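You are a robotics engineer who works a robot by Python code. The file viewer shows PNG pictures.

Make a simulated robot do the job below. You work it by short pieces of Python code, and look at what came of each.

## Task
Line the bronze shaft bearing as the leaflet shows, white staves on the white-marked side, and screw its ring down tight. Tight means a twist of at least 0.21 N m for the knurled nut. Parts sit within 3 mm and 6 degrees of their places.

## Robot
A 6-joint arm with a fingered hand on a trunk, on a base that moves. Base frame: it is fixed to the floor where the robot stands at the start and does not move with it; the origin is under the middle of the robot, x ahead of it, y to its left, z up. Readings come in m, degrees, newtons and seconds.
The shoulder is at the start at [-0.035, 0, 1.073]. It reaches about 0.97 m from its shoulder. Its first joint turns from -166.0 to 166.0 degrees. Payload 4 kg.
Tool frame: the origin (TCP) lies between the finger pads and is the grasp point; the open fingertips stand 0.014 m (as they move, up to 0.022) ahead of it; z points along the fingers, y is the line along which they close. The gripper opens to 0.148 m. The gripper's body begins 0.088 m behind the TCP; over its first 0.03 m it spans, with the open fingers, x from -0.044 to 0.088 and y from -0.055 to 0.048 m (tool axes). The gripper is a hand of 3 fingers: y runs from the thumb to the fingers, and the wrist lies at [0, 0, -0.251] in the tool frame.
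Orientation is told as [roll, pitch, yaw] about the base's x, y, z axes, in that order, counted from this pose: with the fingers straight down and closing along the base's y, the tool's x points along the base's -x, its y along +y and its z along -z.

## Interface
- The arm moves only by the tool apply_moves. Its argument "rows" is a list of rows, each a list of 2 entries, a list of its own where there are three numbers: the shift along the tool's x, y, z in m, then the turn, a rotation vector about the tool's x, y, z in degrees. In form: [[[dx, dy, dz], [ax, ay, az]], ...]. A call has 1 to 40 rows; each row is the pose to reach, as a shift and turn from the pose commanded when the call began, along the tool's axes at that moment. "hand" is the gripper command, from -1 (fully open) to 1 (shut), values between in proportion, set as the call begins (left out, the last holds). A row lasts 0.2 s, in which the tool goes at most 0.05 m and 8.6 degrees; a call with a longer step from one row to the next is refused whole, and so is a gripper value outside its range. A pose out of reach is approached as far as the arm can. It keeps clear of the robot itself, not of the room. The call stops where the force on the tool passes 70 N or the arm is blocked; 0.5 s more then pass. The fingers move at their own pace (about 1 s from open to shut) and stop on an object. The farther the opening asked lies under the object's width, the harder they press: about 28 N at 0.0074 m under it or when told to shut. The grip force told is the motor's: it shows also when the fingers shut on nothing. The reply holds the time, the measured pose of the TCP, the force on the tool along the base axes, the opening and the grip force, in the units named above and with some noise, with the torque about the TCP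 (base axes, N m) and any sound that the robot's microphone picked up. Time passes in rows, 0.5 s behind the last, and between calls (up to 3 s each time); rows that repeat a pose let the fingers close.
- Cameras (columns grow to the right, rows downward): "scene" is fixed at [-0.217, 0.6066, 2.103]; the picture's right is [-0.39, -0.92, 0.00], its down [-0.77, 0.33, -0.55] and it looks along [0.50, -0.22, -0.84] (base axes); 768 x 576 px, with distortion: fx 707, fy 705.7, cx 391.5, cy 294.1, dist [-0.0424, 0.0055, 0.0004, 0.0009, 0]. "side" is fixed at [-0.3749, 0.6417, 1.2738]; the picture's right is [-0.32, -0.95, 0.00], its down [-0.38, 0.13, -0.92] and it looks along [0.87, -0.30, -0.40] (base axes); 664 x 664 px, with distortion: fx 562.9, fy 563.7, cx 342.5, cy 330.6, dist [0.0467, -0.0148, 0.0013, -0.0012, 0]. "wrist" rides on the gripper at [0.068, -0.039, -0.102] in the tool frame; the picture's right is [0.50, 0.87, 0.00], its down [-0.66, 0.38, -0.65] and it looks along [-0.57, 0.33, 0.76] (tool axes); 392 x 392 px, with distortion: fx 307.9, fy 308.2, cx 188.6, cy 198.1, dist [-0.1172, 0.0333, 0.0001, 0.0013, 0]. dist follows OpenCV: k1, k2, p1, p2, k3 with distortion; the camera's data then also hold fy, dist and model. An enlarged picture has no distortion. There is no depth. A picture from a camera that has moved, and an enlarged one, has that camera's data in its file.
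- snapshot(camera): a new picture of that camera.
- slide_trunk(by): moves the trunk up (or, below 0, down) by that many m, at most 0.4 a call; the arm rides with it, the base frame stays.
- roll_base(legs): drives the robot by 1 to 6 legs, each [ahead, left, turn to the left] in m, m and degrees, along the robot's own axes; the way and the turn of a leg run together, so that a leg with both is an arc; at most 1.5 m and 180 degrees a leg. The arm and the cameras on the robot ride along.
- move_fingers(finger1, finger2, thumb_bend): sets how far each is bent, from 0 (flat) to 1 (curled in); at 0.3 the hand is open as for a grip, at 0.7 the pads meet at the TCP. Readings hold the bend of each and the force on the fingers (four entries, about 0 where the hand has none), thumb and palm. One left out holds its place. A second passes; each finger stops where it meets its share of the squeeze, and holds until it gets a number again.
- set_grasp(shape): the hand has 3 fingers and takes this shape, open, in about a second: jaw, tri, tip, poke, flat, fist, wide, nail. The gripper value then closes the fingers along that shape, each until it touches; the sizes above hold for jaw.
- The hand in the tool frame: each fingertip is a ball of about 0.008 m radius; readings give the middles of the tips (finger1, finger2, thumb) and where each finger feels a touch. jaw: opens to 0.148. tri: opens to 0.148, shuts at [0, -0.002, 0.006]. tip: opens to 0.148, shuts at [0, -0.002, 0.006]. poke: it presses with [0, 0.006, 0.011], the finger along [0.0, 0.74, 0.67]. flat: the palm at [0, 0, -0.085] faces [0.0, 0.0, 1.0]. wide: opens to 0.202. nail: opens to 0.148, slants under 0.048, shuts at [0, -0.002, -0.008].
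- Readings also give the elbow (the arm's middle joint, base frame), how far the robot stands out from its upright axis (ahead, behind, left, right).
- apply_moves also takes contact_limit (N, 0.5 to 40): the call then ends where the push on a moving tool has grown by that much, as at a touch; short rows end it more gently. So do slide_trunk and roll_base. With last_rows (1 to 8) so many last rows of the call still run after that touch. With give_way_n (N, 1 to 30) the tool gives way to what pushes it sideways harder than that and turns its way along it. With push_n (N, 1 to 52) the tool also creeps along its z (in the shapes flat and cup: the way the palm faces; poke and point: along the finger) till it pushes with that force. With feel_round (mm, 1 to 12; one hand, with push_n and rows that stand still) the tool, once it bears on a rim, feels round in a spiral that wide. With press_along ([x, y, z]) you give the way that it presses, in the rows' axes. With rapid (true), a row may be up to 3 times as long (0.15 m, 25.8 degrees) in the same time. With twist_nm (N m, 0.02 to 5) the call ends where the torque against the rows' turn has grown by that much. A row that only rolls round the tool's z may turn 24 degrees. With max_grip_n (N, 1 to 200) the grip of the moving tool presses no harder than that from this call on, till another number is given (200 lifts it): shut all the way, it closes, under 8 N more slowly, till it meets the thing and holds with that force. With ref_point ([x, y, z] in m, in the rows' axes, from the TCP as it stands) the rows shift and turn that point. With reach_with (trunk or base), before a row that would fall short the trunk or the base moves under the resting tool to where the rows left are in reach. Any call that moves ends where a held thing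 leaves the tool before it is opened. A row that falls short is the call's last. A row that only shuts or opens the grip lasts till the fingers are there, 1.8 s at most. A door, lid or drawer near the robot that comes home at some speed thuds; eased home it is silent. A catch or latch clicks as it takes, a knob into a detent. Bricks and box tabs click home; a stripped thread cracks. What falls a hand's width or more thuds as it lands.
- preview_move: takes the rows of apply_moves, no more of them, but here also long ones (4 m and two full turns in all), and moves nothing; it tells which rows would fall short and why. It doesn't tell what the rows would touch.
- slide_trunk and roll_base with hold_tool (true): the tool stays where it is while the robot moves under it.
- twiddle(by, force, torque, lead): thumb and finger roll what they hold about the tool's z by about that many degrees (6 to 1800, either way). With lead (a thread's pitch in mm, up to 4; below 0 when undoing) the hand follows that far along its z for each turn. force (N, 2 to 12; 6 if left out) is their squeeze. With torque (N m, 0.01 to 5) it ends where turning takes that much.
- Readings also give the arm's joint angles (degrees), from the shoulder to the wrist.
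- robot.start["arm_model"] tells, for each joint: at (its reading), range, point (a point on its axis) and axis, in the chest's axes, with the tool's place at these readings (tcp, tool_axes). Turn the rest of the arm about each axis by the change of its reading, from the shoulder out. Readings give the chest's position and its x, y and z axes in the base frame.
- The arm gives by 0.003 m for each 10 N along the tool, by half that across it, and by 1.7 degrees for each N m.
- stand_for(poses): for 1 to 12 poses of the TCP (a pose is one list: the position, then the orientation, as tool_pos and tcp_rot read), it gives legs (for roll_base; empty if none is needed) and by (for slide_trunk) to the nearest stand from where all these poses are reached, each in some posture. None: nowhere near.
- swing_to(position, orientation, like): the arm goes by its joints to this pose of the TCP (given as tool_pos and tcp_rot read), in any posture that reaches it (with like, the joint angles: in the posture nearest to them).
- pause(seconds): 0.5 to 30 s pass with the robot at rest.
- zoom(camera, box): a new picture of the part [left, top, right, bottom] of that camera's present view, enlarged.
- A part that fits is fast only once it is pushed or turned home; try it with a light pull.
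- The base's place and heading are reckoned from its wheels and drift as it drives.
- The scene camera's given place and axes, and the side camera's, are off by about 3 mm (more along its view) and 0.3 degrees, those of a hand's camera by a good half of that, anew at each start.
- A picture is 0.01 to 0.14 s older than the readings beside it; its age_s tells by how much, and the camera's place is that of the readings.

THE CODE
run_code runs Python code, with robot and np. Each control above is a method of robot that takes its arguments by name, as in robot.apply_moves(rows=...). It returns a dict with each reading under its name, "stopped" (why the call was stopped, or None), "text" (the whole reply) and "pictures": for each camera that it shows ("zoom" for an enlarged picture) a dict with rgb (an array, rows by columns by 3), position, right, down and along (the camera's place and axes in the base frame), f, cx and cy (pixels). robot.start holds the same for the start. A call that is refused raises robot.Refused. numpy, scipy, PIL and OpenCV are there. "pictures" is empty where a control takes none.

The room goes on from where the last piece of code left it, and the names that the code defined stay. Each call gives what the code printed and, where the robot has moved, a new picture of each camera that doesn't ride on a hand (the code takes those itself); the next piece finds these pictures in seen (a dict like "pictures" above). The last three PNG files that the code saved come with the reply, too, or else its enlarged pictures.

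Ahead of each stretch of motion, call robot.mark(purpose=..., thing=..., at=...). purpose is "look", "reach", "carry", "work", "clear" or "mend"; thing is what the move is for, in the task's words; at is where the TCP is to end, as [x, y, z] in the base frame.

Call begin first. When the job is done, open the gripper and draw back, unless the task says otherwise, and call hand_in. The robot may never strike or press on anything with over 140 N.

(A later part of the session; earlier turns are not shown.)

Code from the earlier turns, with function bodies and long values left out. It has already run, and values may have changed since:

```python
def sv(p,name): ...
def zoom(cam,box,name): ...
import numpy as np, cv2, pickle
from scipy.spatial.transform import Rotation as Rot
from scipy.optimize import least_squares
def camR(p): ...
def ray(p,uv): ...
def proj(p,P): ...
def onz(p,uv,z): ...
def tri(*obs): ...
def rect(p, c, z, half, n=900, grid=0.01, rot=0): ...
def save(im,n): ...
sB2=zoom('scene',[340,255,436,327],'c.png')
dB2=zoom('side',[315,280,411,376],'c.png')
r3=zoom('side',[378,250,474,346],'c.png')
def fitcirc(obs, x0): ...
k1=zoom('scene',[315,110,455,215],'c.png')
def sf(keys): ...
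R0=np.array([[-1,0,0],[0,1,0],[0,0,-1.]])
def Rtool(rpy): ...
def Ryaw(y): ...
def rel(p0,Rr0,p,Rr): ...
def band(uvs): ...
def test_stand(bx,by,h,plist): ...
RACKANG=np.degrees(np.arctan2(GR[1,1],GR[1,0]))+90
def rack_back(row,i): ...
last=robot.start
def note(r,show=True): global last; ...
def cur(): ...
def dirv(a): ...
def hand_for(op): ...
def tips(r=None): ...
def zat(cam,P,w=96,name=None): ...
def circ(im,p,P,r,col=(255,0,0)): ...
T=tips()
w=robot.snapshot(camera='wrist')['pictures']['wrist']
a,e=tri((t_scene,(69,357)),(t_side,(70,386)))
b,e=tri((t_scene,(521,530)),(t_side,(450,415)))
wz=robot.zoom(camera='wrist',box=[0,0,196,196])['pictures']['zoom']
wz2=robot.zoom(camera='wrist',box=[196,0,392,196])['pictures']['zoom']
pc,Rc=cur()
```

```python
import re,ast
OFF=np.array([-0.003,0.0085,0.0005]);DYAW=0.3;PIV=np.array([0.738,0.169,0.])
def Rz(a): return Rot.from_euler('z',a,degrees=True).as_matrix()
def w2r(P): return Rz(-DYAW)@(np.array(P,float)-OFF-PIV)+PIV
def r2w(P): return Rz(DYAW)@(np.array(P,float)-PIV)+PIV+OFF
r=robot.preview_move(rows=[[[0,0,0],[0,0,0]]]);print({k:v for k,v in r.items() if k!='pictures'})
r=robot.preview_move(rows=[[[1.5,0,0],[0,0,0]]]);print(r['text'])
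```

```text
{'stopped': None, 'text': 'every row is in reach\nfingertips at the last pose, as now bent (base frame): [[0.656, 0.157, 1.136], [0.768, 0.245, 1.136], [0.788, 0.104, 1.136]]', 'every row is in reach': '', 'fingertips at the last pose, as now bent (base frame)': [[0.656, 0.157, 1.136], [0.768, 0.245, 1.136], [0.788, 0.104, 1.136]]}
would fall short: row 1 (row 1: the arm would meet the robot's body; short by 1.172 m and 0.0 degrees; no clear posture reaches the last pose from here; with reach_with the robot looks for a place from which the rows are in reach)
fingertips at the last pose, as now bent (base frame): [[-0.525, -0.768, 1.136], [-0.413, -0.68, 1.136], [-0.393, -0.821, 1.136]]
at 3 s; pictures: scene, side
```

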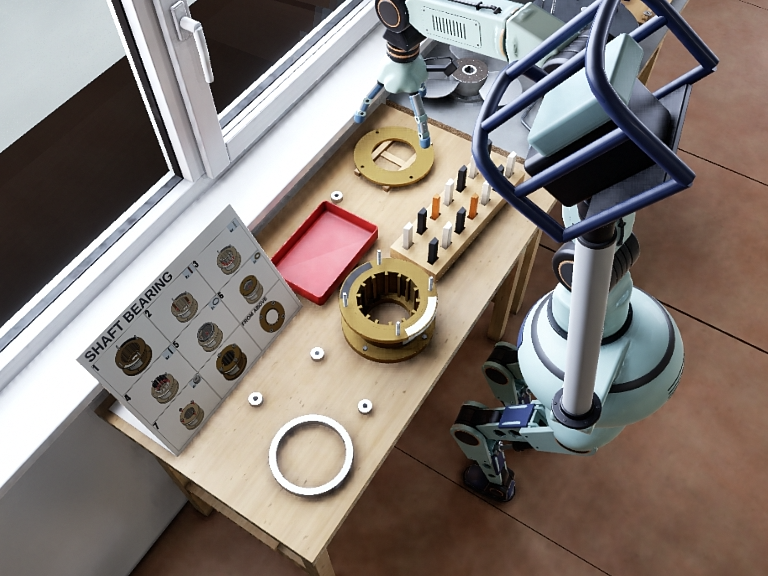

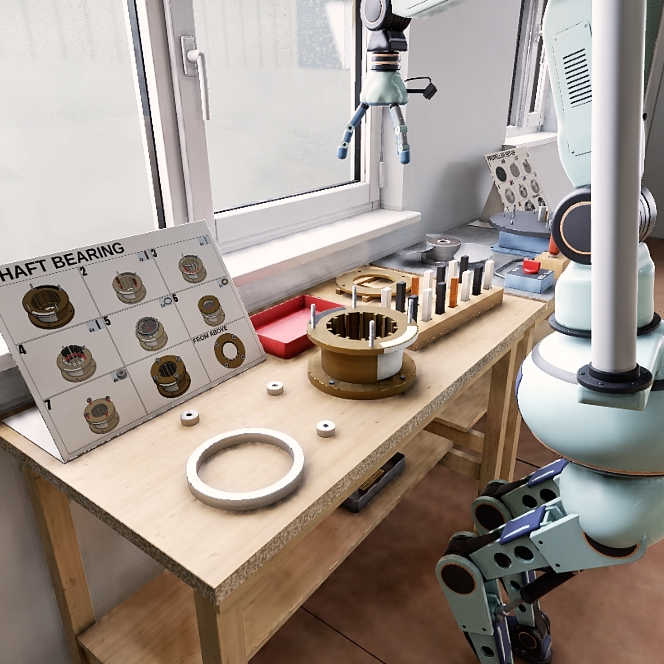

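```python
FK='fingertips at the last pose, as now bent (base frame)'
def get_cmd():
    ft=np.array(last['fingertips']); A=[];B=[]
    rng=np.random.default_rng(1)
    for s in [(1.2,0,0),(-1.2,0,0),(0,1.2,0),(0,-1.2,0),(0,0,-1.0),(0,0,0.6)]:
        s=np.array(s)+rng.uniform(-.01,.01,3)
        r=robot.preview_move(rows=[[list(map(float,s)),[0,0,0]]])
        A+=list(ft+s);B+=r[FK]
    A=np.array(A);B=np.array(B);a=A.mean(0);b=B.mean(0)
    u,s_,vt=np.linalg.svd((B-b).T@(A-a));R=u@np.diag([1,1,np.linalg.det(u@vt)])@vt
    return b-R@a,R
def rpy(R): return Rot.from_matrix(R@R0).as_euler('xyz',degrees=True)
CMD={}
def sync(yawhint=None):
    p,R=get_cmd(); y=rpy(R)[2]; h=CMD.get('yaw',y) if yawhint is None else yawhint
    CMD.update(p=p,R=R,yaw=y+360*round((h-y)/360))
sync(); print(CMD,rpy(CMD['R']))
TILT=np.eye(3)
def plan(wps,v=0.042,w=8.0,blend=0.04,ease=2.0,minrows=1):
    # wps: (x,y,z,yaw) in the robot's frame, from the commanded pose on; rounded corners, eased ends
    W=np.array([np.r_[CMD['p'],CMD['yaw']]]+[np.array(q,float) for q in wps])
    pts=[W[0]]
    for i in range(1,len(W)-1):
        a,b,c=W[i-1],W[i],W[i+1]; la=np.linalg.norm((b-a)[:3]);lc=np.linalg.norm((c-b)[:3])
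        bl=blend[i-1] if np.ndim(blend) else blend
        fa=min(0.5,bl/max(la,1e-6));fc=min(0.5,bl/max(lc,1e-6))
        s=b+(a-b)*fa;e=b+(c-b)*fc
        for t in np.linspace(0,1,25): pts.append((1-t)**2*s+2*t*(1-t)*b+t*t*e)
    pts.append(W[-1]);pts=np.array(pts);d=np.diff(pts,axis=0)
    cost=np.maximum(np.linalg.norm(d[:,:3],axis=1)/v,np.abs(d[:,3])/w)+1e-9
    S=np.r_[0,np.cumsum(cost)];L=S[-1]
    n=max(minrows,int(np.ceil(L)))
    while True:
        k=np.arange(n)+0.5; sp=np.minimum(1,np.minimum(k,n-k)/ease) if ease else np.ones(n)
        if sp.sum()>=L: break
        n+=1
    s=np.cumsum(sp)/sp.sum()*L
    return np.stack([np.interp(s,S,pts[:,j]) for j in range(4)],1)
def torows(Q,tilt=None):
    p,R=CMD['p'],CMD['R']; rows=[]; prev=np.zeros(3)
    E0=R@Ryaw(CMD['yaw']).T; tv0=Rot.from_matrix(E0).as_rotvec(); tv1=np.zeros(3) if tilt is None else np.radians(np.r_[tilt,0])
    for i,q in enumerate(Q):
        f=(i+1)/len(Q); Rq=Rot.from_rotvec(tv0*(1-f)+tv1*f).as_matrix()@Ryaw(q[3])
        rv=Rot.from_matrix(R.T@Rq).as_rotvec(); n=np.linalg.norm(rv)
        if n>1e-6:
            alt=rv*(1-2*np.pi/n)
            if np.linalg.norm(alt-prev)<np.linalg.norm(rv-prev): rv=alt
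        prev=rv
        rows.append([list(map(float,R.T@(q[:3]-p))),list(map(float,np.degrees(rv)))])
    return rows,Rq
def run(Q,tilt=None,show=True,check=False,**kw):
    rows,Rq=torows(Q,tilt)
    if check:
        t=robot.preview_move(rows=rows)['text'].split('\n')[0]
        if 'every row' not in t: raise RuntimeError(t)
    r=note(robot.apply_moves(rows=rows,**kw),show)
    if r['stopped'] or 'push_n' in kw or 'give_way_n' in kw or 'short' in r['text']: sync(Q[-1][3] if not r['stopped'] else None)
    else: CMD.update(p=np.array(Q[-1][:3]),R=Rq,yaw=Q[-1][3])
    return r
def here(n=1,dz=0): return np.array([np.r_[CMD['p']+[0,0,dz],CMD['yaw']]]*n)
def W(P,yaw): return np.r_[w2r(P),yaw-DYAW]
def mark(pu,th,q): robot.mark(purpose=pu,thing=th,at=[float(x) for x in q[:3]])
ZT=0.8685
g=np.r_[rack_back('f',2)-0.006*dirv(RACKANG),ZT+0.03]
q=W(g,RACKANG-30)
mark('reach','orange stave',q)
Q=plan([q+[0,0,0.07,0],q]);print(len(Q))
r=run(Q,hand=hand_for(0.04),check=True);print(q,r['fingertips'],r['bend'],r['joint angles'],r['chest position'])
T=tips()
for cam,n in (('scene','a.png'),('side','b.png')):
    p=zat(cam,g+[0,0,0.0],96); im=p['rgb'].copy()
    for t in T: circ(im,p,r2w(t),0.008)
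    save(im,n); globals()['t_'+cam]=p
w=robot.zoom(camera='wrist',box=[96,100,288,292])['pictures']['zoom']; sv(w,'c.png')
```

```text
{'p': array([0.7378, 0.1684, 1.1418]), 'R': array([[-0.7874, -0.6164, -0.    ],
       [-0.6164,  0.7874, -0.0001],
       [ 0.0001, -0.    , -1.    ]]), 'yaw': np.float64(38.05551198409165)} [-0.0026  0.0037 38.0555]
9
t 4.9 stop: None pos [0.7331, 0.0809, 0.8974] rot [0.1, 0.1, -0.5] F [-0.9, -0.5, 0.6] T [0.01, 0.02, 0.0] open 0.0411 grip 0.2
   > joints allow a turn about the tool's z of: [250.0, -90.0]
[ 0.7322  0.0793  0.898  -0.5382] [[0.0142, 0.0088, 0.0022], [-0.0149, 0.0089, 0.0018], [0.0005, -0.028, 0.0035]] [0.66, 0.66, 0.58] [23.1, 14.2, 0.0, 119.9, 6.5, 37.2, -79.4] [0.3052, -0.0535, 1.078]
at 5 s; pictures: scene, side, a.png, b.png, c.png
```

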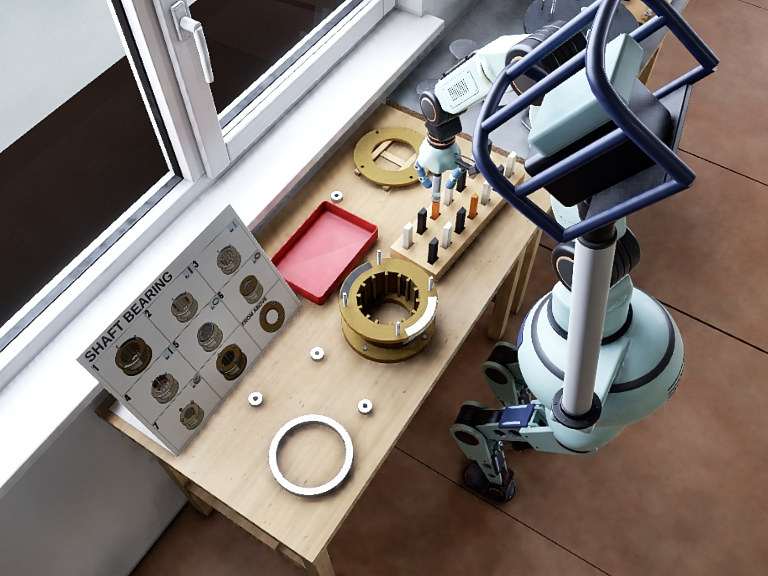

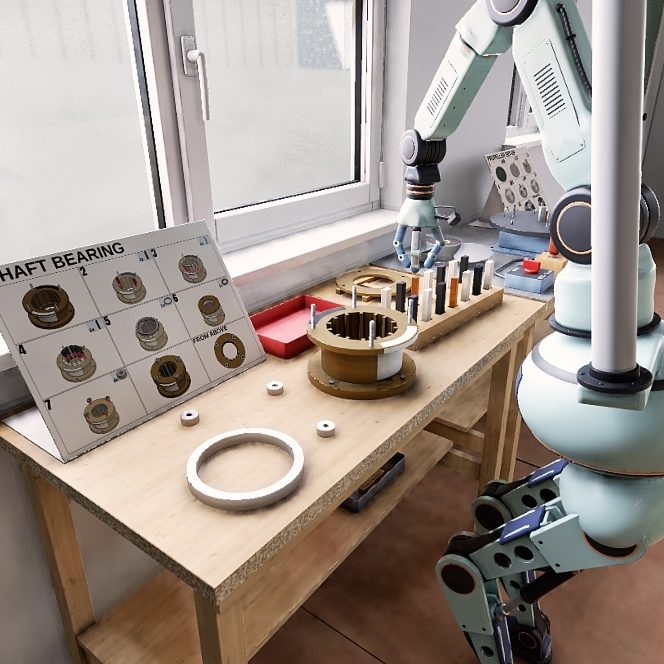

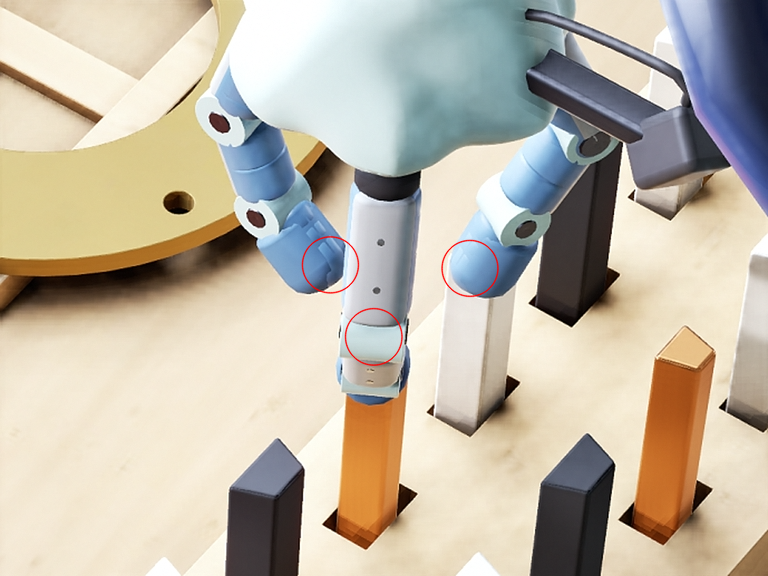

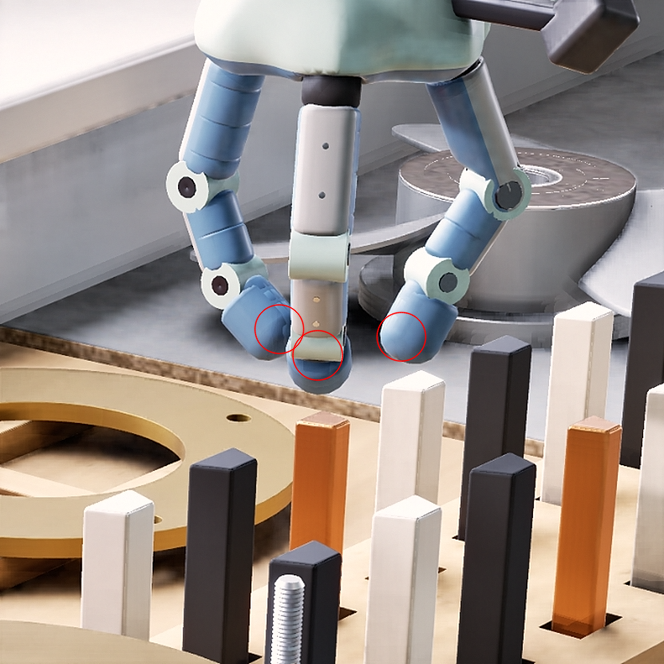

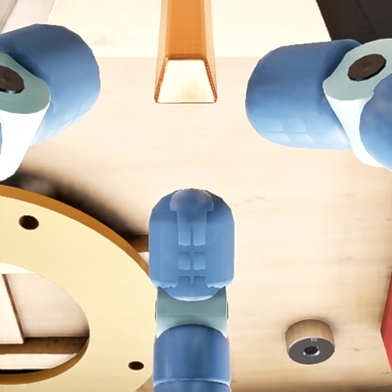

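```python
r=robot.snapshot(camera='wrist');print(r['text']); w=r['pictures']['wrist']; print({k:v for k,v in w.items() if k!='rgb'})
sv(w,'a.png')
print(last['text'])
```

```text
taken
{'position': array([0.6649, 0.042 , 1.0013]), 'right': array([-0.4938,  0.8695,  0.0026]), 'down': array([0.6584, 0.3719, 0.6544]), 'along': array([ 0.5681,  0.3249, -0.7561]), 'f': 307.9, 'cx': 188.6, 'cy': 198.1, 'fy': 308.2, 'dist': array([-0.1172,  0.0333,  0.0001,  0.0013,  0.    ]), 'model': 'radial', 'age_s': 0.049}
time_s: 4.9
tool_pos: [0.7331, 0.0809, 0.8974]
tcp_rot: [0.1, 0.1, -0.5]
wrist_force: [-0.9, -0.5, 0.6]
ft_torque: [0.01, 0.02, 0.0]
opening: 0.0411
grasp_force: 0.2
shape: jaw
bend: [0.66, 0.66, 0.58]
finger forces: [0.1, 0.1, 0.2, 0.1, 0.0, 0.1]
fingertips: [[0.0142, 0.0088, 0.0022], [-0.0149, 0.0089, 0.0018], [0.0005, -0.028, 0.0035]]
joint angles: [23.1, 14.2, 0.0, 119.9, 6.5, 37.2, -79.4]
elbow: [0.4973, 0.0344, 1.4017]
joints allow a turn about the tool's z of: [250.0, -90.0]
trunk travel left (down, up): [-0.225, 0.092]
robot x, y, heading: [0.3581, -0.0166, 38.0]
stands out: [0.419, 0.302, 0.335, 0.26]
chest position: [0.3052, -0.0535, 1.078]
chest axes: [[0.776, 0.6078, -0.1686], [-0.6166, 0.7873, 0.0], [0.1328, 0.104, 0.9857]]
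at 5 s; pictures: a.png
```

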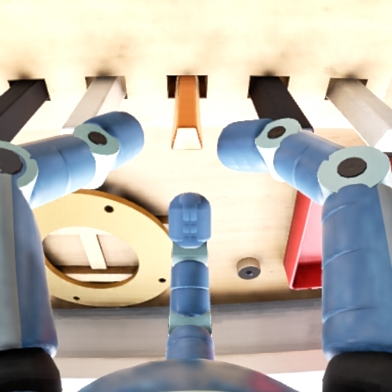

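```python
def ftips_now(n=4):
    out=[]
    for k in range(n):
        s=np.array([0.00025,0.00025,0.00025])*k
        P=np.array(robot.preview_move(rows=[[list(map(float,s)),[0,0,0]]])[FK]); out.append((P-CMD['p'])@CMD['R']-s)
    return np.mean(out,0)
print(ftips_now())
wz=robot.zoom(camera='wrist',box=[90,80,290,280])['pictures']['zoom']
im=cv2.resize(wz['rgb'],None,fx=2,fy=2,interpolation=cv2.INTER_CUBIC)
def scaled(p,k):
    q=dict(p);q['f']=p['f']*k;q['cx']=(p['cx']+.5)*k-.5;q['cy']=(p['cy']+.5)*k-.5
    if 'fy' in p:q['fy']=p['fy']*k
    q['rgb']=cv2.resize(p['rgb'],None,fx=k,fy=k,interpolation=cv2.INTER_CUBIC);return q
wz=scaled(wz,2); im=wz['rgb'].copy()
for t in tips(): circ(im,wz,t,0.008)
def stave_poly(back,ang,z,wb=0.024,wf=0.016,t=0.012):
    n=dirv(ang);l=dirv(ang+90)
    return np.array([np.r_[back+l*wb/2,z],np.r_[back-l*wb/2,z],np.r_[back-n*t-l*wf/2,z],np.r_[back-n*t+l*wf/2,z]])
def poly(im,p,P,col=(255,0,0),closed=True):
    cv2.polylines(im,[np.round(proj(p,P)*16).astype(np.int32)],closed,col,1,cv2.LINE_AA,4)
poly(im,wz,np.array([w2r(x) for x in stave_poly(rack_back('f',2),RACKANG,ZT,0.016,0.008)]),(0,160,0))
save(im,'a.png')
```

```text
[[ 0.0152  0.0092  0.0021]
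 [-0.0148  0.009   0.0021]
 [ 0.0001 -0.0269  0.0041]]
at 5 s; pictures: scene, side, a.png
```

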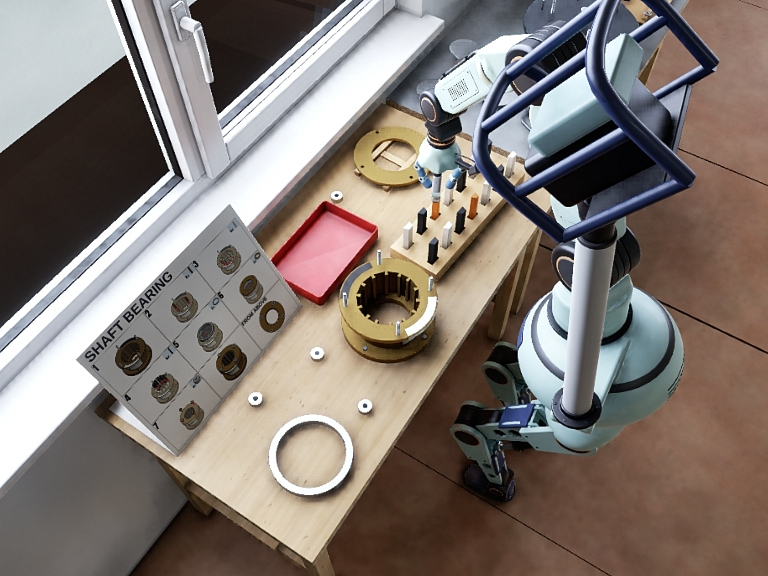

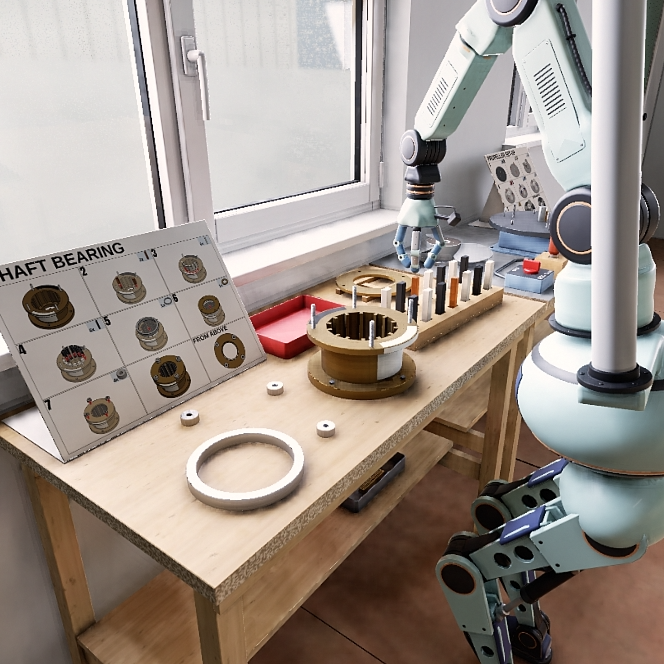

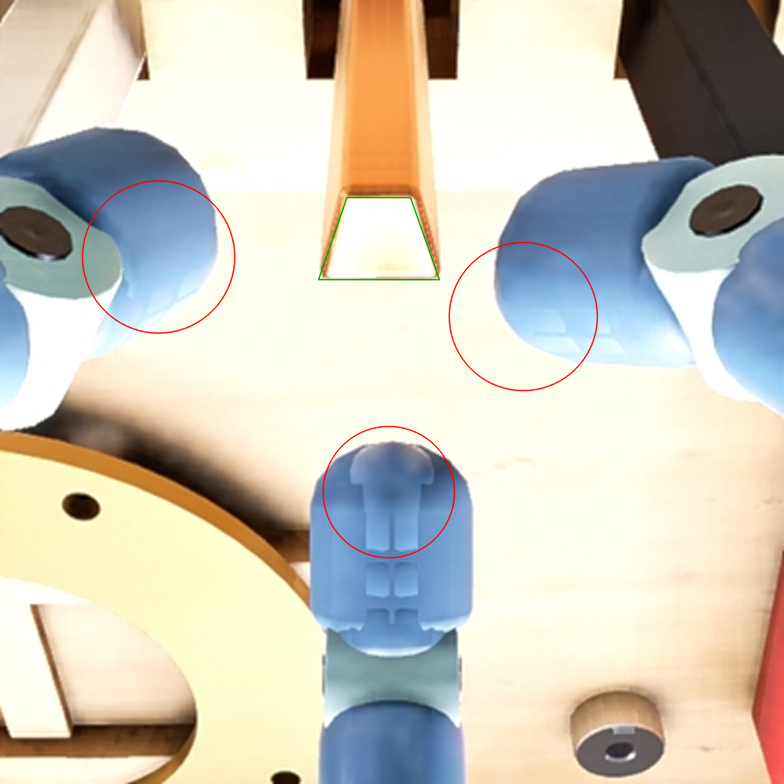

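```python
for i in range(5):
    w=robot.snapshot(camera='wrist')['pictures']['wrist']; print(w['position'],w['right'],w['along'])
print(robot.start['pictures'].keys())
print(wz['position'])
```

```text
[0.6649 0.042  1.0013] [-0.4938  0.8695  0.0026] [ 0.5681  0.3249 -0.7561]
[0.6649 0.042  1.0013] [-0.4938  0.8695  0.0026] [ 0.5681  0.3249 -0.7561]
[0.6649 0.042  1.0013] [-0.4938  0.8695  0.0026] [ 0.5681  0.3249 -0.7561]
[0.6649 0.042  1.0013] [-0.4938  0.8695  0.0026] [ 0.5681  0.3249 -0.7561]
[0.6649 0.042  1.0013] [-0.4938  0.8695  0.0026] [ 0.5681  0.3249 -0.7561]
dict_keys(['scene', 'wrist', 'side'])
[0.6649 0.042  1.0013]
at 5 s; pictures: none, as the robot has not moved
```

```python
def grasp_pt(row,i,d,e,z): return np.r_[rack_back(row,i)-d*dirv(RACKANG)+e*dirv(RACKANG+90),z]
g=grasp_pt('f',2,0.005,0.001,ZT-0.005); q=W(g,RACKANG-30)
mark('reach','orange stave',q)
r=run(plan([q],v=0.01,ease=1.5),contact_limit=4); print(q)
if not r['stopped']:
    r=run(here(1),hand=1,max_grip_n=6); print(r['text'])
def look(P,w=96,wbox=[90,60,290,260],tipsOn=True):
    global t_scene,t_side,t_wrist
    t_scene=zat('scene',P,w);t_side=zat('side',P,w);t_wrist=scaled(robot.zoom(camera='wrist',box=wbox)['pictures']['zoom'],2)
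    ims=[p['rgb'].copy() for p in (t_scene,t_side,t_wrist)]
    if tipsOn:
        for t in tips():
            circ(ims[0],t_scene,r2w(t),0.008);circ(ims[1],t_side,r2w(t),0.008);circ(ims[2],t_wrist,t,0.008)
    return ims
def out(ims):
    for im,n in zip(ims,'abc'): save(im,n+'.png')
ims=look(g)
poly(ims[2],t_wrist,np.array([w2r(x) for x in stave_poly(rack_back('f',2),RACKANG,ZT,0.016,0.008)]),(0,160,0))
out(ims)
```

```text
t 6.8 stop: None pos [0.7326, 0.0806, 0.8629] rot [0.1, 0.1, -0.5] F [0.0, -0.2, -0.2] T [0.01, -0.01, 0.0] open 0.0409 grip 0.1
   > joints allow a turn about the tool's z of: [250.0, -90.0]
[ 0.7326  0.0806  0.863  -0.5382]
t 8.9 stop: None pos [0.7325, 0.0805, 0.8629] rot [0.1, 0.1, -0.5] F [0.3, 0.3, -0.5] T [0.0, 0.0, 0.02] open 0.0098 grip 4.6
   > mean force: [-0.1, -0.08, 0.31]
   > touch: [[0.0067, 0.0027, 0.0062], [-0.0048, 0.0034, 0.0059], [0.0023, -0.0068, 0.006]]
   > joints allow a turn about the tool's z of: [250.0, -90.0]
time_s: 8.9
tool_pos: [0.7325, 0.0805, 0.8629]
tcp_rot: [0.1, 0.1, -0.5]
wrist_force: [0.3, 0.3, -0.5]
mean force: [-0.1, -0.08, 0.31]
ft_torque: [0.0, 0.0, 0.02]
opening: 0.0098
grasp_force: 4.6
shape: jaw
bend: [0.67, 0.68, 0.67]
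finger forces: [4.0, 2.9, 0.1, 0.0, 3.9, 0.1]
fingertips: [[0.0112, 0.0075, 0.0054], [-0.0105, 0.0067, 0.0067], [-0.0001, -0.0126, 0.0065]]
touch: [[0.0067, 0.0027, 0.0062], [-0.0048, 0.0034, 0.0059], [0.0023, -0.0068, 0.006]]
joint angles: [22.8, 18.5, 0.0, 120.8, 7.3, 31.9, -80.2]
elbow: [0.5231, 0.0401, 1.3841]
joints allow a turn about the tool's z of: [250.0, -90.0]
trunk travel left (down, up): [-0.225, 0.092]
robot x, y, heading: [0.3581, -0.0166, 38.0]
stands out: [0.414, 0.302, 0.335, 0.26]
chest position: [0.3051, -0.0536, 1.078]
chest axes: [[0.776, 0.6078, -0.1686], [-0.6166, 0.7873, 0.0], [0.1327, 0.1039, 0.9857]]
at 9 s; pictures: scene, side, a.png, b.png, c.png
```

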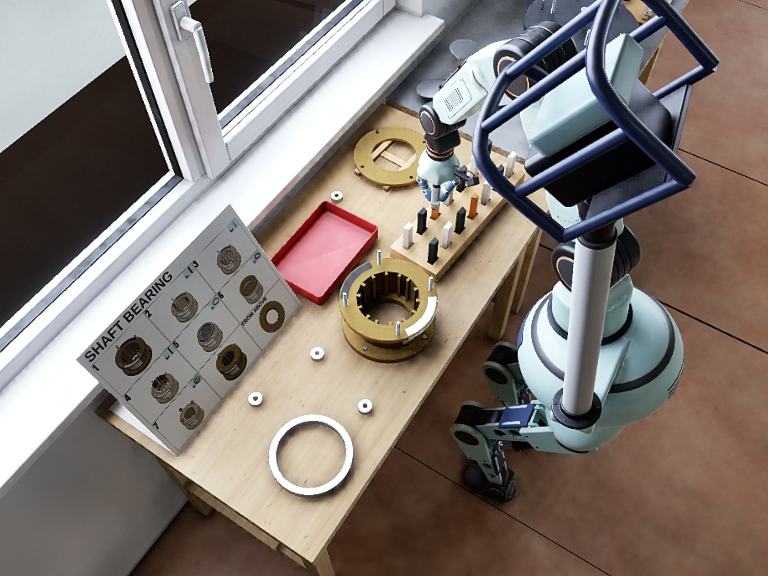

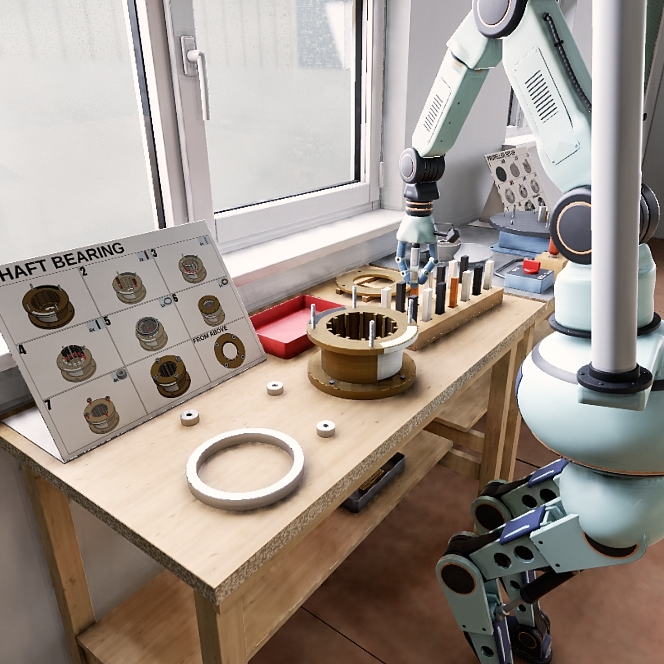

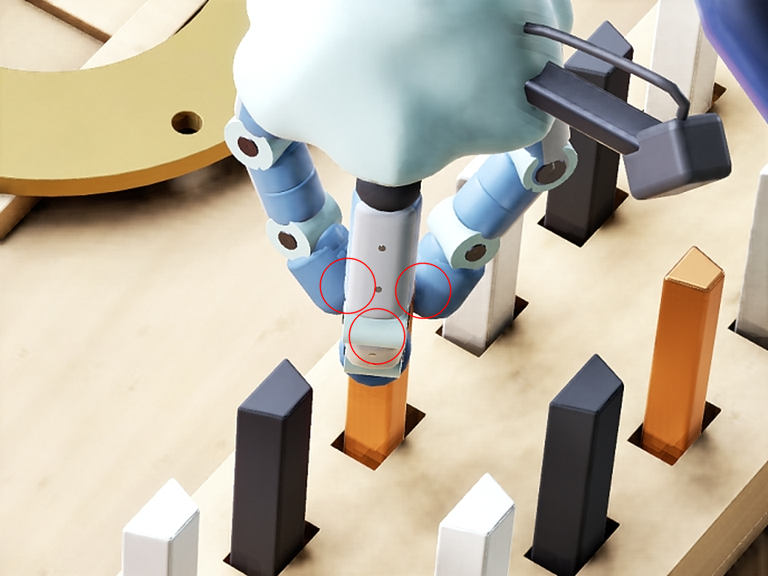

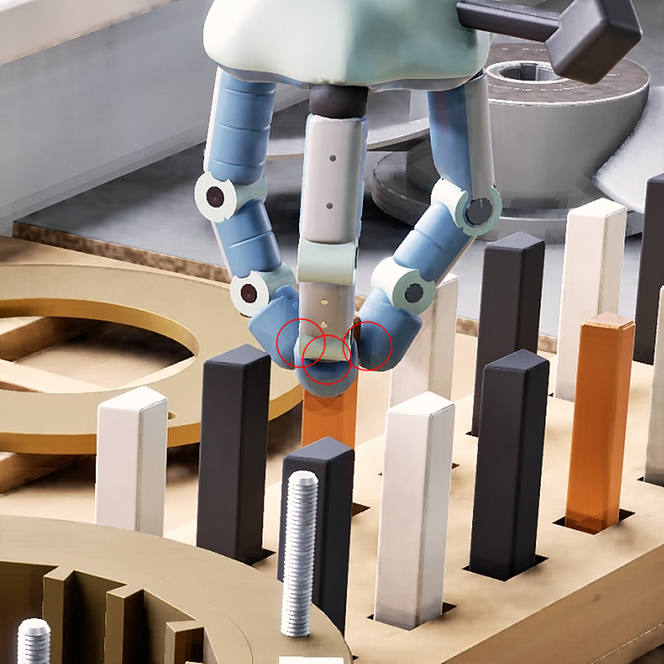

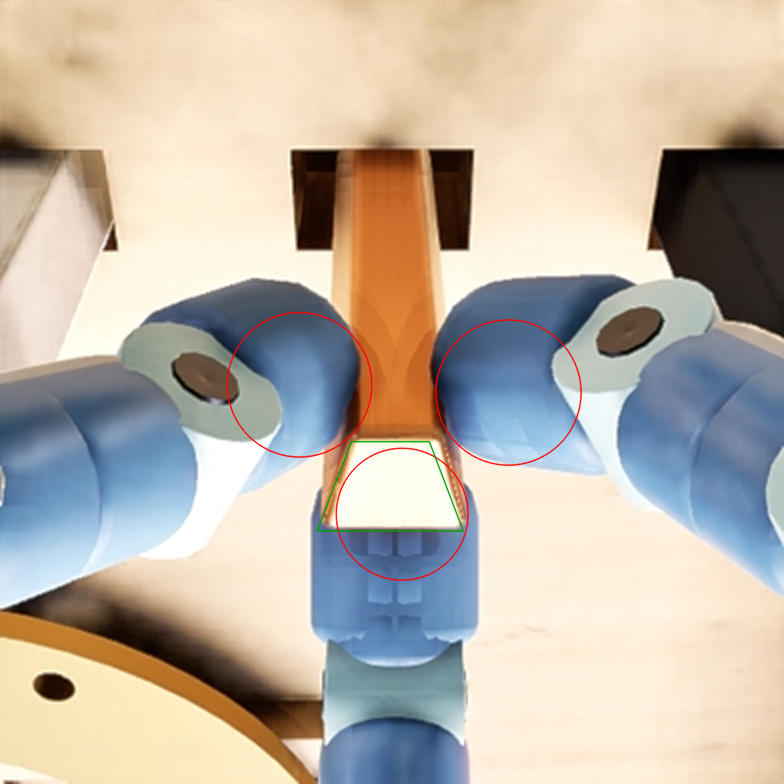

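```python
CB=np.array([0.5235,0.2967]);ZF=0.861;RBACK=0.0654
GANG=dict(O=[-55.5,124.5],Wh=[-79.0,-105.65,-132.3,-159.0,174.35,147.65],Bk=[-32.35,-5.65,21.0,47.7,74.35,101.0])
th=-55.5
q0=here()[0]
tgt=np.r_[CB+(RBACK-0.0055)*dirv(th),0.969]; q=W(tgt,th-30)
mark('carry','orange stave',q)
a=q0.copy();a[2]=1.015;b=q.copy();b[2]=1.015
Q=plan([a,b,q],blend=[0.035,0.025]);print(len(Q))
r=run(Q,max_grip_n=12,check=True);print(q,r['fingertips'],r.get('touch'),r['finger forces'])
def groove_poly(th,z=ZF,narrow=False):
    return stave_poly(CB+0.0662*dirv(th),th,z,0.018 if narrow else 0.0261,0.0124 if narrow else 0.0204,0.0084)
ims=look(np.r_[tgt[:2],0.905],110,[110,20,270,180],False)
poly(ims[2],t_wrist,np.array([w2r(x) for x in groove_poly(th,narrow=True)]),(0,255,0))
out(ims)
```

```text
17
t 12.8 stop: None pos [0.5618, 0.2395, 0.9692] rot [0.1, -0.1, -85.7] F [0.0, -0.1, -1.2] T [0.01, 0.0, -0.01] open 0.01 grip 12.4
   > touch: [[0.0066, 0.003, 0.006], [-0.0053, 0.0032, 0.0049], [0.0004, -0.0083, 0.0058]]
   > joints allow a turn about the tool's z of: [120.0, -220.0]
[  0.5608   0.2398   0.9685 -85.8   ] [[0.0112, 0.0075, 0.0054], [-0.0097, 0.005, 0.0049], [-0.0001, -0.0126, 0.0065]] [[0.0066, 0.003, 0.006], [-0.0053, 0.0032, 0.0049], [0.0004, -0.0083, 0.0058]] [11.4, 8.5, 0.0, 0.1, 11.4, 0.1]
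at 13 s; pictures: scene, side, a.png, b.png, c.png
```

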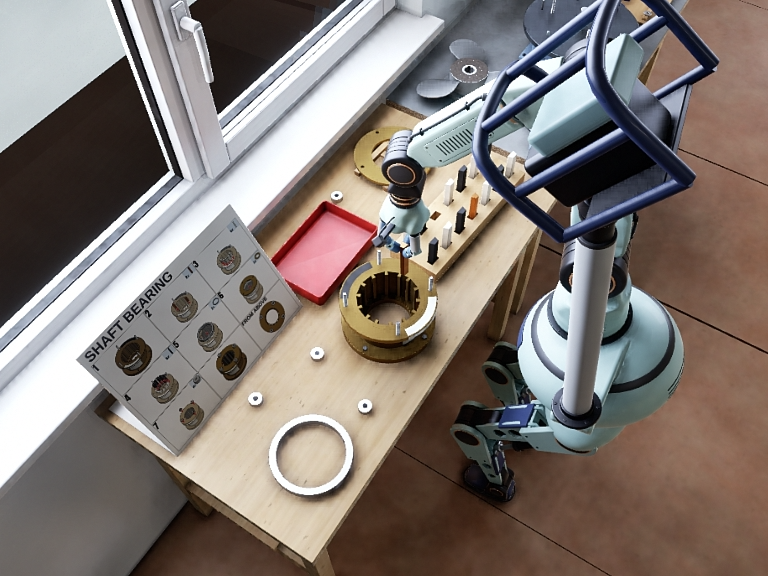

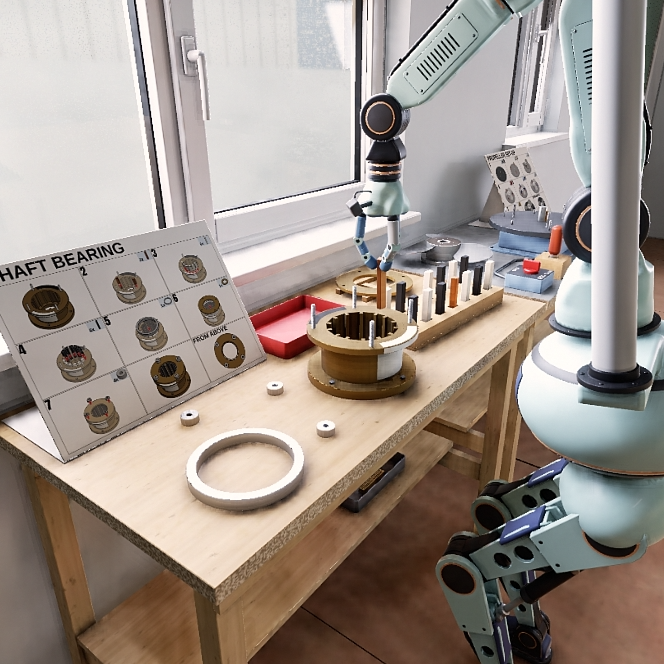

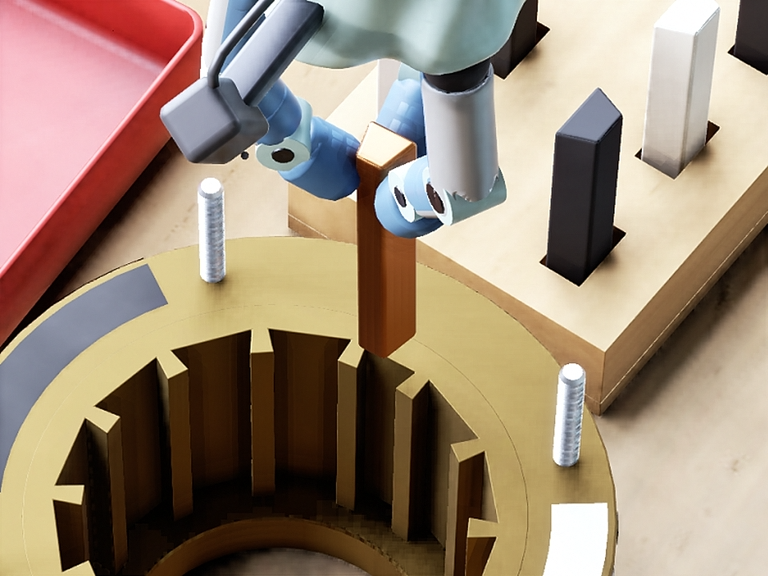

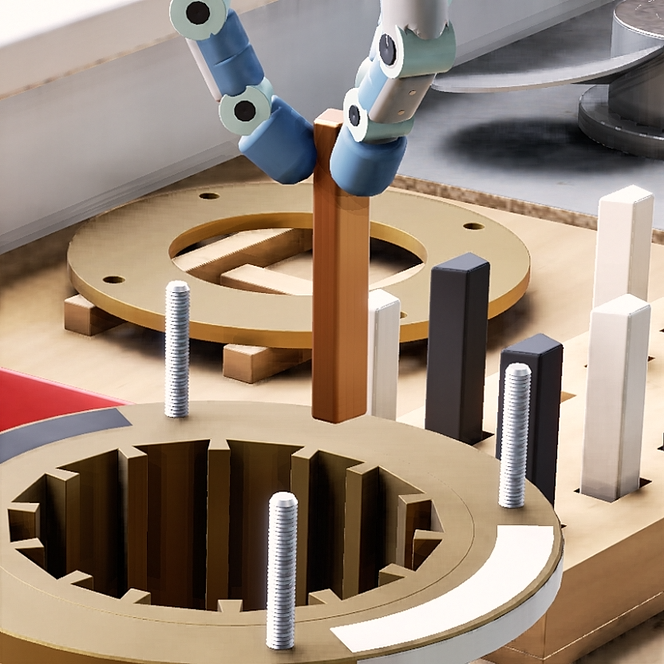

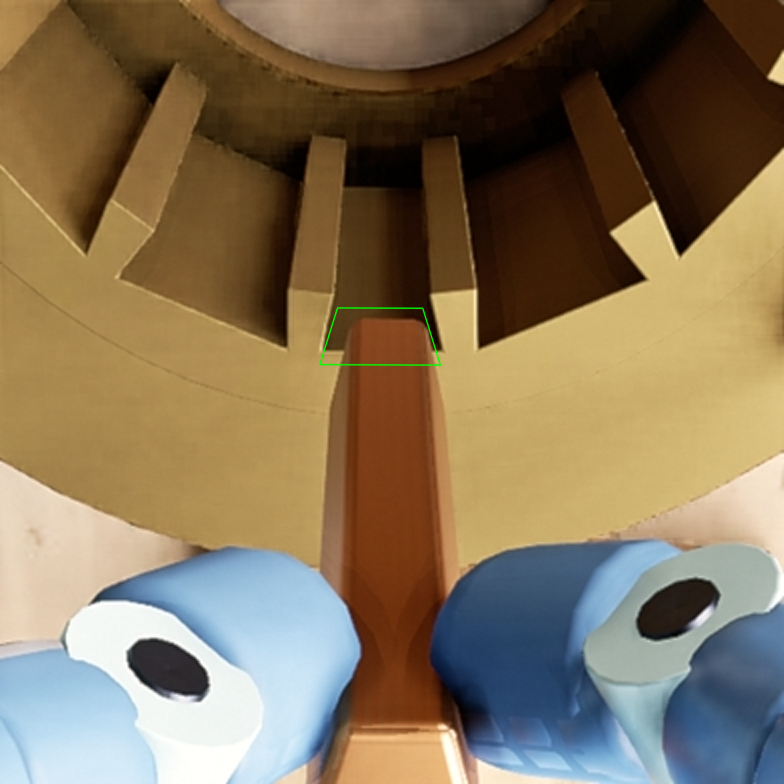

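```python
from scipy.ndimage import map_coordinates, gaussian_filter
CAMSH={'scene':np.zeros(3),'side':np.zeros(3)}
def fixcam(p,cam):
    q=dict(p);q['position']=np.array(p['position'])+CAMSH[cam];return q
def prep(p):
    if '_g' not in p:
        lab=cv2.cvtColor(p['rgb'],cv2.COLOR_RGB2LAB).astype(np.float32); lab[...,1:]*=1.5
        p['_g']=[gaussian_filter(lab[...,c],0.8) for c in range(3)]
    return p['_g']
def edge_find(p,a,b,rng,sig=None):
    # a,b: image ends of a short model edge; gives the offset along its normal to the best picture edge and its strength
    g=prep(p);t=b-a;L=np.linalg.norm(t)
    Hh,Ww=g[0].shape
    if L<2 or min(a.min(),b.min())<rng+2 or max(a[0],b[0])>Ww-rng-3 or max(a[1],b[1])>Hh-rng-3: return None
    t/=L;n=np.array([t[1],-t[0]]); s=np.linspace(0,L,max(3,int(L)));o=np.arange(-rng-1,rng+1.01,0.5)
    P=a+s[:,None,None]*t+o[None,:,None]*n
    V=np.stack([map_coordinates(c,[P[...,1],P[...,0]],order=1) for c in g],-1)
    Dv=np.linalg.norm((V[:,2:]-V[:,:-2]).mean(0),axis=-1);o=o[1:-1]
    sc=np.sqrt(Dv)*np.exp(-0.5*(o/(sig or rng))**2)
    pk=[i for i in range(1,len(o)-1) if Dv[i]>=Dv[i-1] and Dv[i]>=Dv[i+1]]
    if not pk: return None
    i=max(pk,key=lambda i:sc[i]); den=Dv[i-1]-2*Dv[i]+Dv[i+1]; d=o[i]+(0.25*(Dv[i-1]-Dv[i+1])/den if den<0 else 0)
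    if Dv[i]<2.5: return None
    return (a+b)/2+d*n,n,Dv[i]
def edge_fit(segfun,x0,pics,prior,rngs=(8,5,3,2),scale=0.7):
    # segfun(x,k) -> array (n,2,2) of image segments in picture k
    x=np.array(x0,float);x0=x.copy();prior=np.array(prior,float)
    for rng in rngs:
        M=[]
        for k,p in enumerate(pics):
            m=[]
            for j,(a,b) in enumerate(segfun(x,k)):
                e=edge_find(p,a.copy(),b.copy(),rng)
                if e: m.append((j,*e))
            M.append(m)
        def res(y):
            o=[]
            for k,m in enumerate(M):
                if not m: continue
                S=segfun(x0+y*prior,k).mean(1); J=[e[0] for e in m]
                o+=list(((S[J]-np.array([e[1] for e in m]))*np.array([e[2] for e in m])).sum(1)*np.minimum(1,np.array([e[3] for e in m])/10)**.5)
            return np.r_[o,y*0.5]
        r=least_squares(res,(x-x0)/prior,loss='cauchy',f_scale=max(scale,rng/4)); x=x0+r.x*prior
    f=r.fun[:-len(x)]
    return x,M,(len(f),float(np.median(np.abs(f))))
ALLG=[(a,True) for a in GANG['O']]+[(a,False) for a in GANG['Wh']+GANG['Bk']]
def groove_segs(dx=0,dy=0,da=0,dz=0,which=None):
    S=[]
    for a,nar in (which or ALLG):
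        P=stave_poly(CB+[dx,dy]+0.0662*dirv(a+da),a+da,ZF+dz,0.018 if nar else 0.0261,0.0124 if nar else 0.0204,0.0084)
        for A,B in ((P[0],P[1]),(P[1],P[2]),(P[3],P[0])): S.append([A+(B-A)*.15,A+(B-A)*.85])
    return np.array(S)
for cam,p in (('scene',sB2),('side',dB2)):
    x,M,inf=edge_fit(lambda x,k:proj(p,groove_segs(*x)),[0,0,0],[p],[0.002,0.002,1],rngs=(4,3,2)); print(cam,x*[1000,1000,1],inf)
    CAMSH[cam]=-np.r_[x[:2],0]
print(CAMSH)
```

```text
scene [-0.0557  0.1122  0.0072] (42, 0.22144926537735976)
side [ 0.0165 -0.2407 -0.0011] (42, 0.29801297567961904)
{'scene': array([ 0.0001, -0.0001, -0.    ]), 'side': array([-0.    ,  0.0002, -0.    ])}
at 13 s; pictures: none, as the robot has not moved
```

```python
SL=0.100
def stave_frame(x,th):
    # x: foot radial, foot lateral (mm, from the groove's middle), foot z, yaw, top radial, top lateral
    n=np.r_[dirv(th),0];l=np.r_[dirv(th+90),0];B=np.r_[CB+(RBACK-0.006)*dirv(th),0]
    F=B+n*x[0]/1e3+l*x[1]/1e3+[0,0,x[2]];Tp=B+n*x[4]/1e3+l*x[5]/1e3+[0,0,x[2]+SL]
    ez=(Tp-F)/np.linalg.norm(Tp-F);ex=np.r_[dirv(th+x[3]),0];ex-=ez*(ex@ez);ex/=np.linalg.norm(ex)
    return F,np.array([ex,np.cross(ez,ex),ez]).T
def stave_segs(F,R,p,wb,rho=0.0008,t=0.012,hmax=0.075,top=False):
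    k=1/3;sec=np.hypot(1,k);ti=t-2*rho;hb=wb/2-rho*k-rho*sec;hf=hb-k*ti
    C=np.array([[ti/2,hb],[-ti/2,hf],[-ti/2,-hf],[ti/2,-hb]])
    N=np.array([[-k/sec,1/sec],[-1,0],[-k/sec,-1/sec],[1,0]])  # face i lies between corner i and i+1
    cam=R.T@(np.array(p['position'])-F);vd=cam[:2]/np.linalg.norm(cam[:2]);vis=N@vd>0.03
    S=[];hs=np.linspace(0.004,hmax,8)
    for i in range(4):
        a,b=vis[i-1],vis[i]
        if not(a or b): continue
        m=N[i-1]+N[i];m/=np.linalg.norm(m)
        if a!=b:
            s=np.array([-vd[1],vd[0]]);m=s*np.sign(s@m)
        c=C[i]+rho*m
        for h0,h1 in zip(hs[:-1],hs[1:]):
            S.append([np.r_[c,h0],np.r_[c,h1]] if a!=b or h0<0.03 else [np.r_[c,h0],np.r_[c,h0]])
    v3=cam/np.linalg.norm(cam)
    for i in range(4):
        A,B=C[i],C[(i+1)%4]
        if vis[i]:
            e=np.r_[B-A,0];m=np.cross(e,v3);m/=np.linalg.norm(m);m*=-np.sign(m[2])
            for f0,f1 in((0.08,0.5),(0.5,0.92)):
                S.append([np.r_[A+(B-A)*f0,rho]+rho*m,np.r_[A+(B-A)*f1,rho]+rho*m])
        elif top:
            e=np.r_[B-A,0];m=np.cross(e,v3);m/=np.linalg.norm(m);m*=np.sign(m[2])
            S.append([np.r_[A+(B-A)*.1,SL-rho]+rho*m,np.r_[A+(B-A)*.9,SL-rho]+rho*m])
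    return np.array(S)@R.T+F,vis
def fit_stave(th,narrow,x0,pics=None,prior=(2,2,0.001,1.5,0.7,0.7),rngs=(10,7,4,3,2),draw=True):
    wb=0.016 if narrow else 0.024
    pics=pics or [fixcam(zat(c,np.r_[CB+0.06*dirv(th),x0[2]+0.035],w),c) for c,w in (('scene',96),('side',100))]
    cache={}
    def sf(x,k):
        F,R=stave_frame(x,th);S,vis=stave_segs(F,R,pics[k],wb,top=True)
        if k in cache and (len(S)!=len(cache[k][0]) or (vis!=cache[k][3]).any()):
            S0,F0,R0_,_=cache[k];S=((S0-F0)@R0_)@R.T+F
        cache.setdefault(k,(S,F,R,vis))
        return proj(pics[k],S)
    x,M,inf=edge_fit(sf,x0,pics,prior,rngs)
    if draw:
        ims=[]
        for k,p in enumerate(pics):
            q=scaled({a:b for a,b in p.items() if a!='_g'},2);im=q['rgb']
            for a,b in sf(x,k):
                a=(a+.5)*2-.5;b=(b+.5)*2-.5;m=(a+b)/2;a=m+(a-m)*.5;b=m+(b-m)*.5
                cv2.line(im,tuple(np.round(a*16).astype(int)),tuple(np.round(b*16).astype(int)),(0,255,0),1,cv2.LINE_AA,4)
            poly(im,q,groove_poly(th,narrow=narrow),(255,0,0))
            u,v=proj(q,np.r_[CB+0.06*dirv(th),x[2]+0.04]).astype(int)
            crop=np.zeros((860,340,3),np.uint8);c=im[max(0,v-430):v+430,max(0,u-170):u+170];crop[:c.shape[0],:c.shape[1]]=c;ims.append(crop)
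        save(np.hstack(ims),'a.png')
    return x,inf,pics
x,inf,pics=fit_stave(th,True,[0,0,0.875,0,0,0]);print(x,inf)
x,inf,pics=fit_stave(th,True,x,pics,prior=(2,2,0.002,3,2,2));print(x,inf)
print('tcp in world',r2w(last['tool_pos']),(r2w(last['tool_pos'])[:2]-CB)@np.array([dirv(th),dirv(th+90)]).T)
```

```text
[  2.4048  -0.7591   0.876  -10.6265  -0.1087   0.932 ] (35, 0.7023585068530437)
[  2.4802  -0.7544   0.8759 -10.9353  -0.106    1.0645] (34, 0.5610329128100835)
tcp in world [0.5584 0.2471 0.9697] [0.0607 0.0007]
at 13 s; pictures: a.png
```

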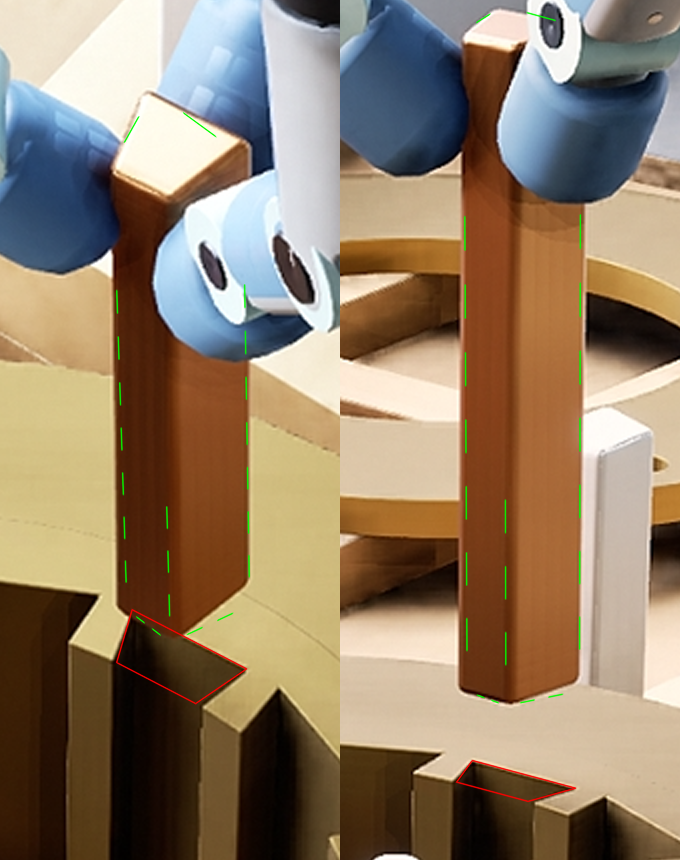

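```python
def stave_segs(F,R,p,wb,rho=0.0008,t=0.012,hmax=0.075,top=False,k=1/3,hmin=0.004,foot=True,crease=0.03):
    sec=np.hypot(1,k);ti=t-2*rho;hb=wb/2-rho*k-rho*sec;hf=hb-k*ti
    C=np.array([[ti/2,hb],[-ti/2,hf],[-ti/2,-hf],[ti/2,-hb]])
    N=np.array([[-k/sec,1/sec],[-1,0],[-k/sec,-1/sec],[1,0]])
    cam=R.T@(np.array(p['position'])-F);vd=cam[:2]/np.linalg.norm(cam[:2]);vis=N@vd>0.0
    S=[];hs=np.linspace(hmin,hmax,8)
    for i in range(4):
        a,b=vis[i-1],vis[i]
        if not(a or b): continue
        m=N[i-1]+N[i];m/=np.linalg.norm(m)
        if a!=b:
            s=np.array([-vd[1],vd[0]]);m=s*np.sign(s@m)
        c=C[i]+rho*m
        for h0,h1 in zip(hs[:-1],hs[1:]):
            if a!=b or h0<crease: S.append([np.r_[c,h0],np.r_[c,h1]])
    v3=cam/np.linalg.norm(cam)
    for i in range(4):
        A,B=C[i],C[(i+1)%4]
        if vis[i] and foot:
            e=np.r_[B-A,0];m=np.cross(e,v3);m/=np.linalg.norm(m);m*=-np.sign(m[2])
            for f0,f1 in((0.08,0.5),(0.5,0.92)):
                S.append([np.r_[A+(B-A)*f0,rho]+rho*m,np.r_[A+(B-A)*f1,rho]+rho*m])
        elif top and not vis[i]:
            e=np.r_[B-A,0];m=np.cross(e,v3);m/=np.linalg.norm(m);m*=np.sign(m[2])
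            for f0,f1 in((0.08,0.5),(0.5,0.92)):
                S.append([np.r_[A+(B-A)*f0,SL-rho]+rho*m,np.r_[A+(B-A)*f1,SL-rho]+rho*m])
    return np.array(S)@R.T+F,vis
r1b=zat('scene',np.r_[rack_back('n',3),0.84],96)
ims=[]
for row,i,wb in (('n',2,24),('n',3,16)):
    pp=[r1b,r3]
    def sf(x,k):
        F=np.r_[rack_back(row,i)-0.006*dirv(RACKANG)+x[:2]/1e3,ZT-SL+x[2]/1e3]
        return proj(pp[k],stave_segs(F,Rz(RACKANG),pp[k],x[3]/1e3,x[4]/1e3,x[5]/1e3,0.096,True,x[6],0.045,False,1)[0])
    x,M,inf=edge_fit(sf,[0,0,0,wb+0.5,0.7,12.5,0.36],pp,[1,1,1,1,0.3,1,0.05],rngs=(5,3,2,2));print(x,inf)
    for k,p in enumerate(pp):
        q=scaled({a:b for a,b in p.items() if a!='_g'},3);im=q['rgb']
        for a,b in sf(x,k):
            a=(a+.5)*3-.5;b=(b+.5)*3-.5;m=(a+b)/2;a=m+(a-m)*.5;b=m+(b-m)*.5
            cv2.line(im,tuple(np.round(a*16).astype(int)),tuple(np.round(b*16).astype(int)),(0,255,0),1,cv2.LINE_AA,4)
        u,v=proj(q,np.r_[rack_back(row,i)-0.006*dirv(RACKANG),0.85]).astype(int)
        crop=np.zeros((600,320,3),np.uint8);c=im[max(0,v-300):v+300,max(0,u-160):u+160];crop[:c.shape[0],:c.shape[1]]=c;ims.append(crop)
save(np.hstack(ims),'a.png')
```

```text
[ 0.0555 -0.092   0.2601 24.085   0.7452 13.0564  0.3294] (50, 0.3214702617628975)
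[ 0.7774 -1.0612 -0.3109 16.5033  0.699  13.5573  0.3228] (50, 0.22268439615119276)
at 13 s; pictures: a.png
```

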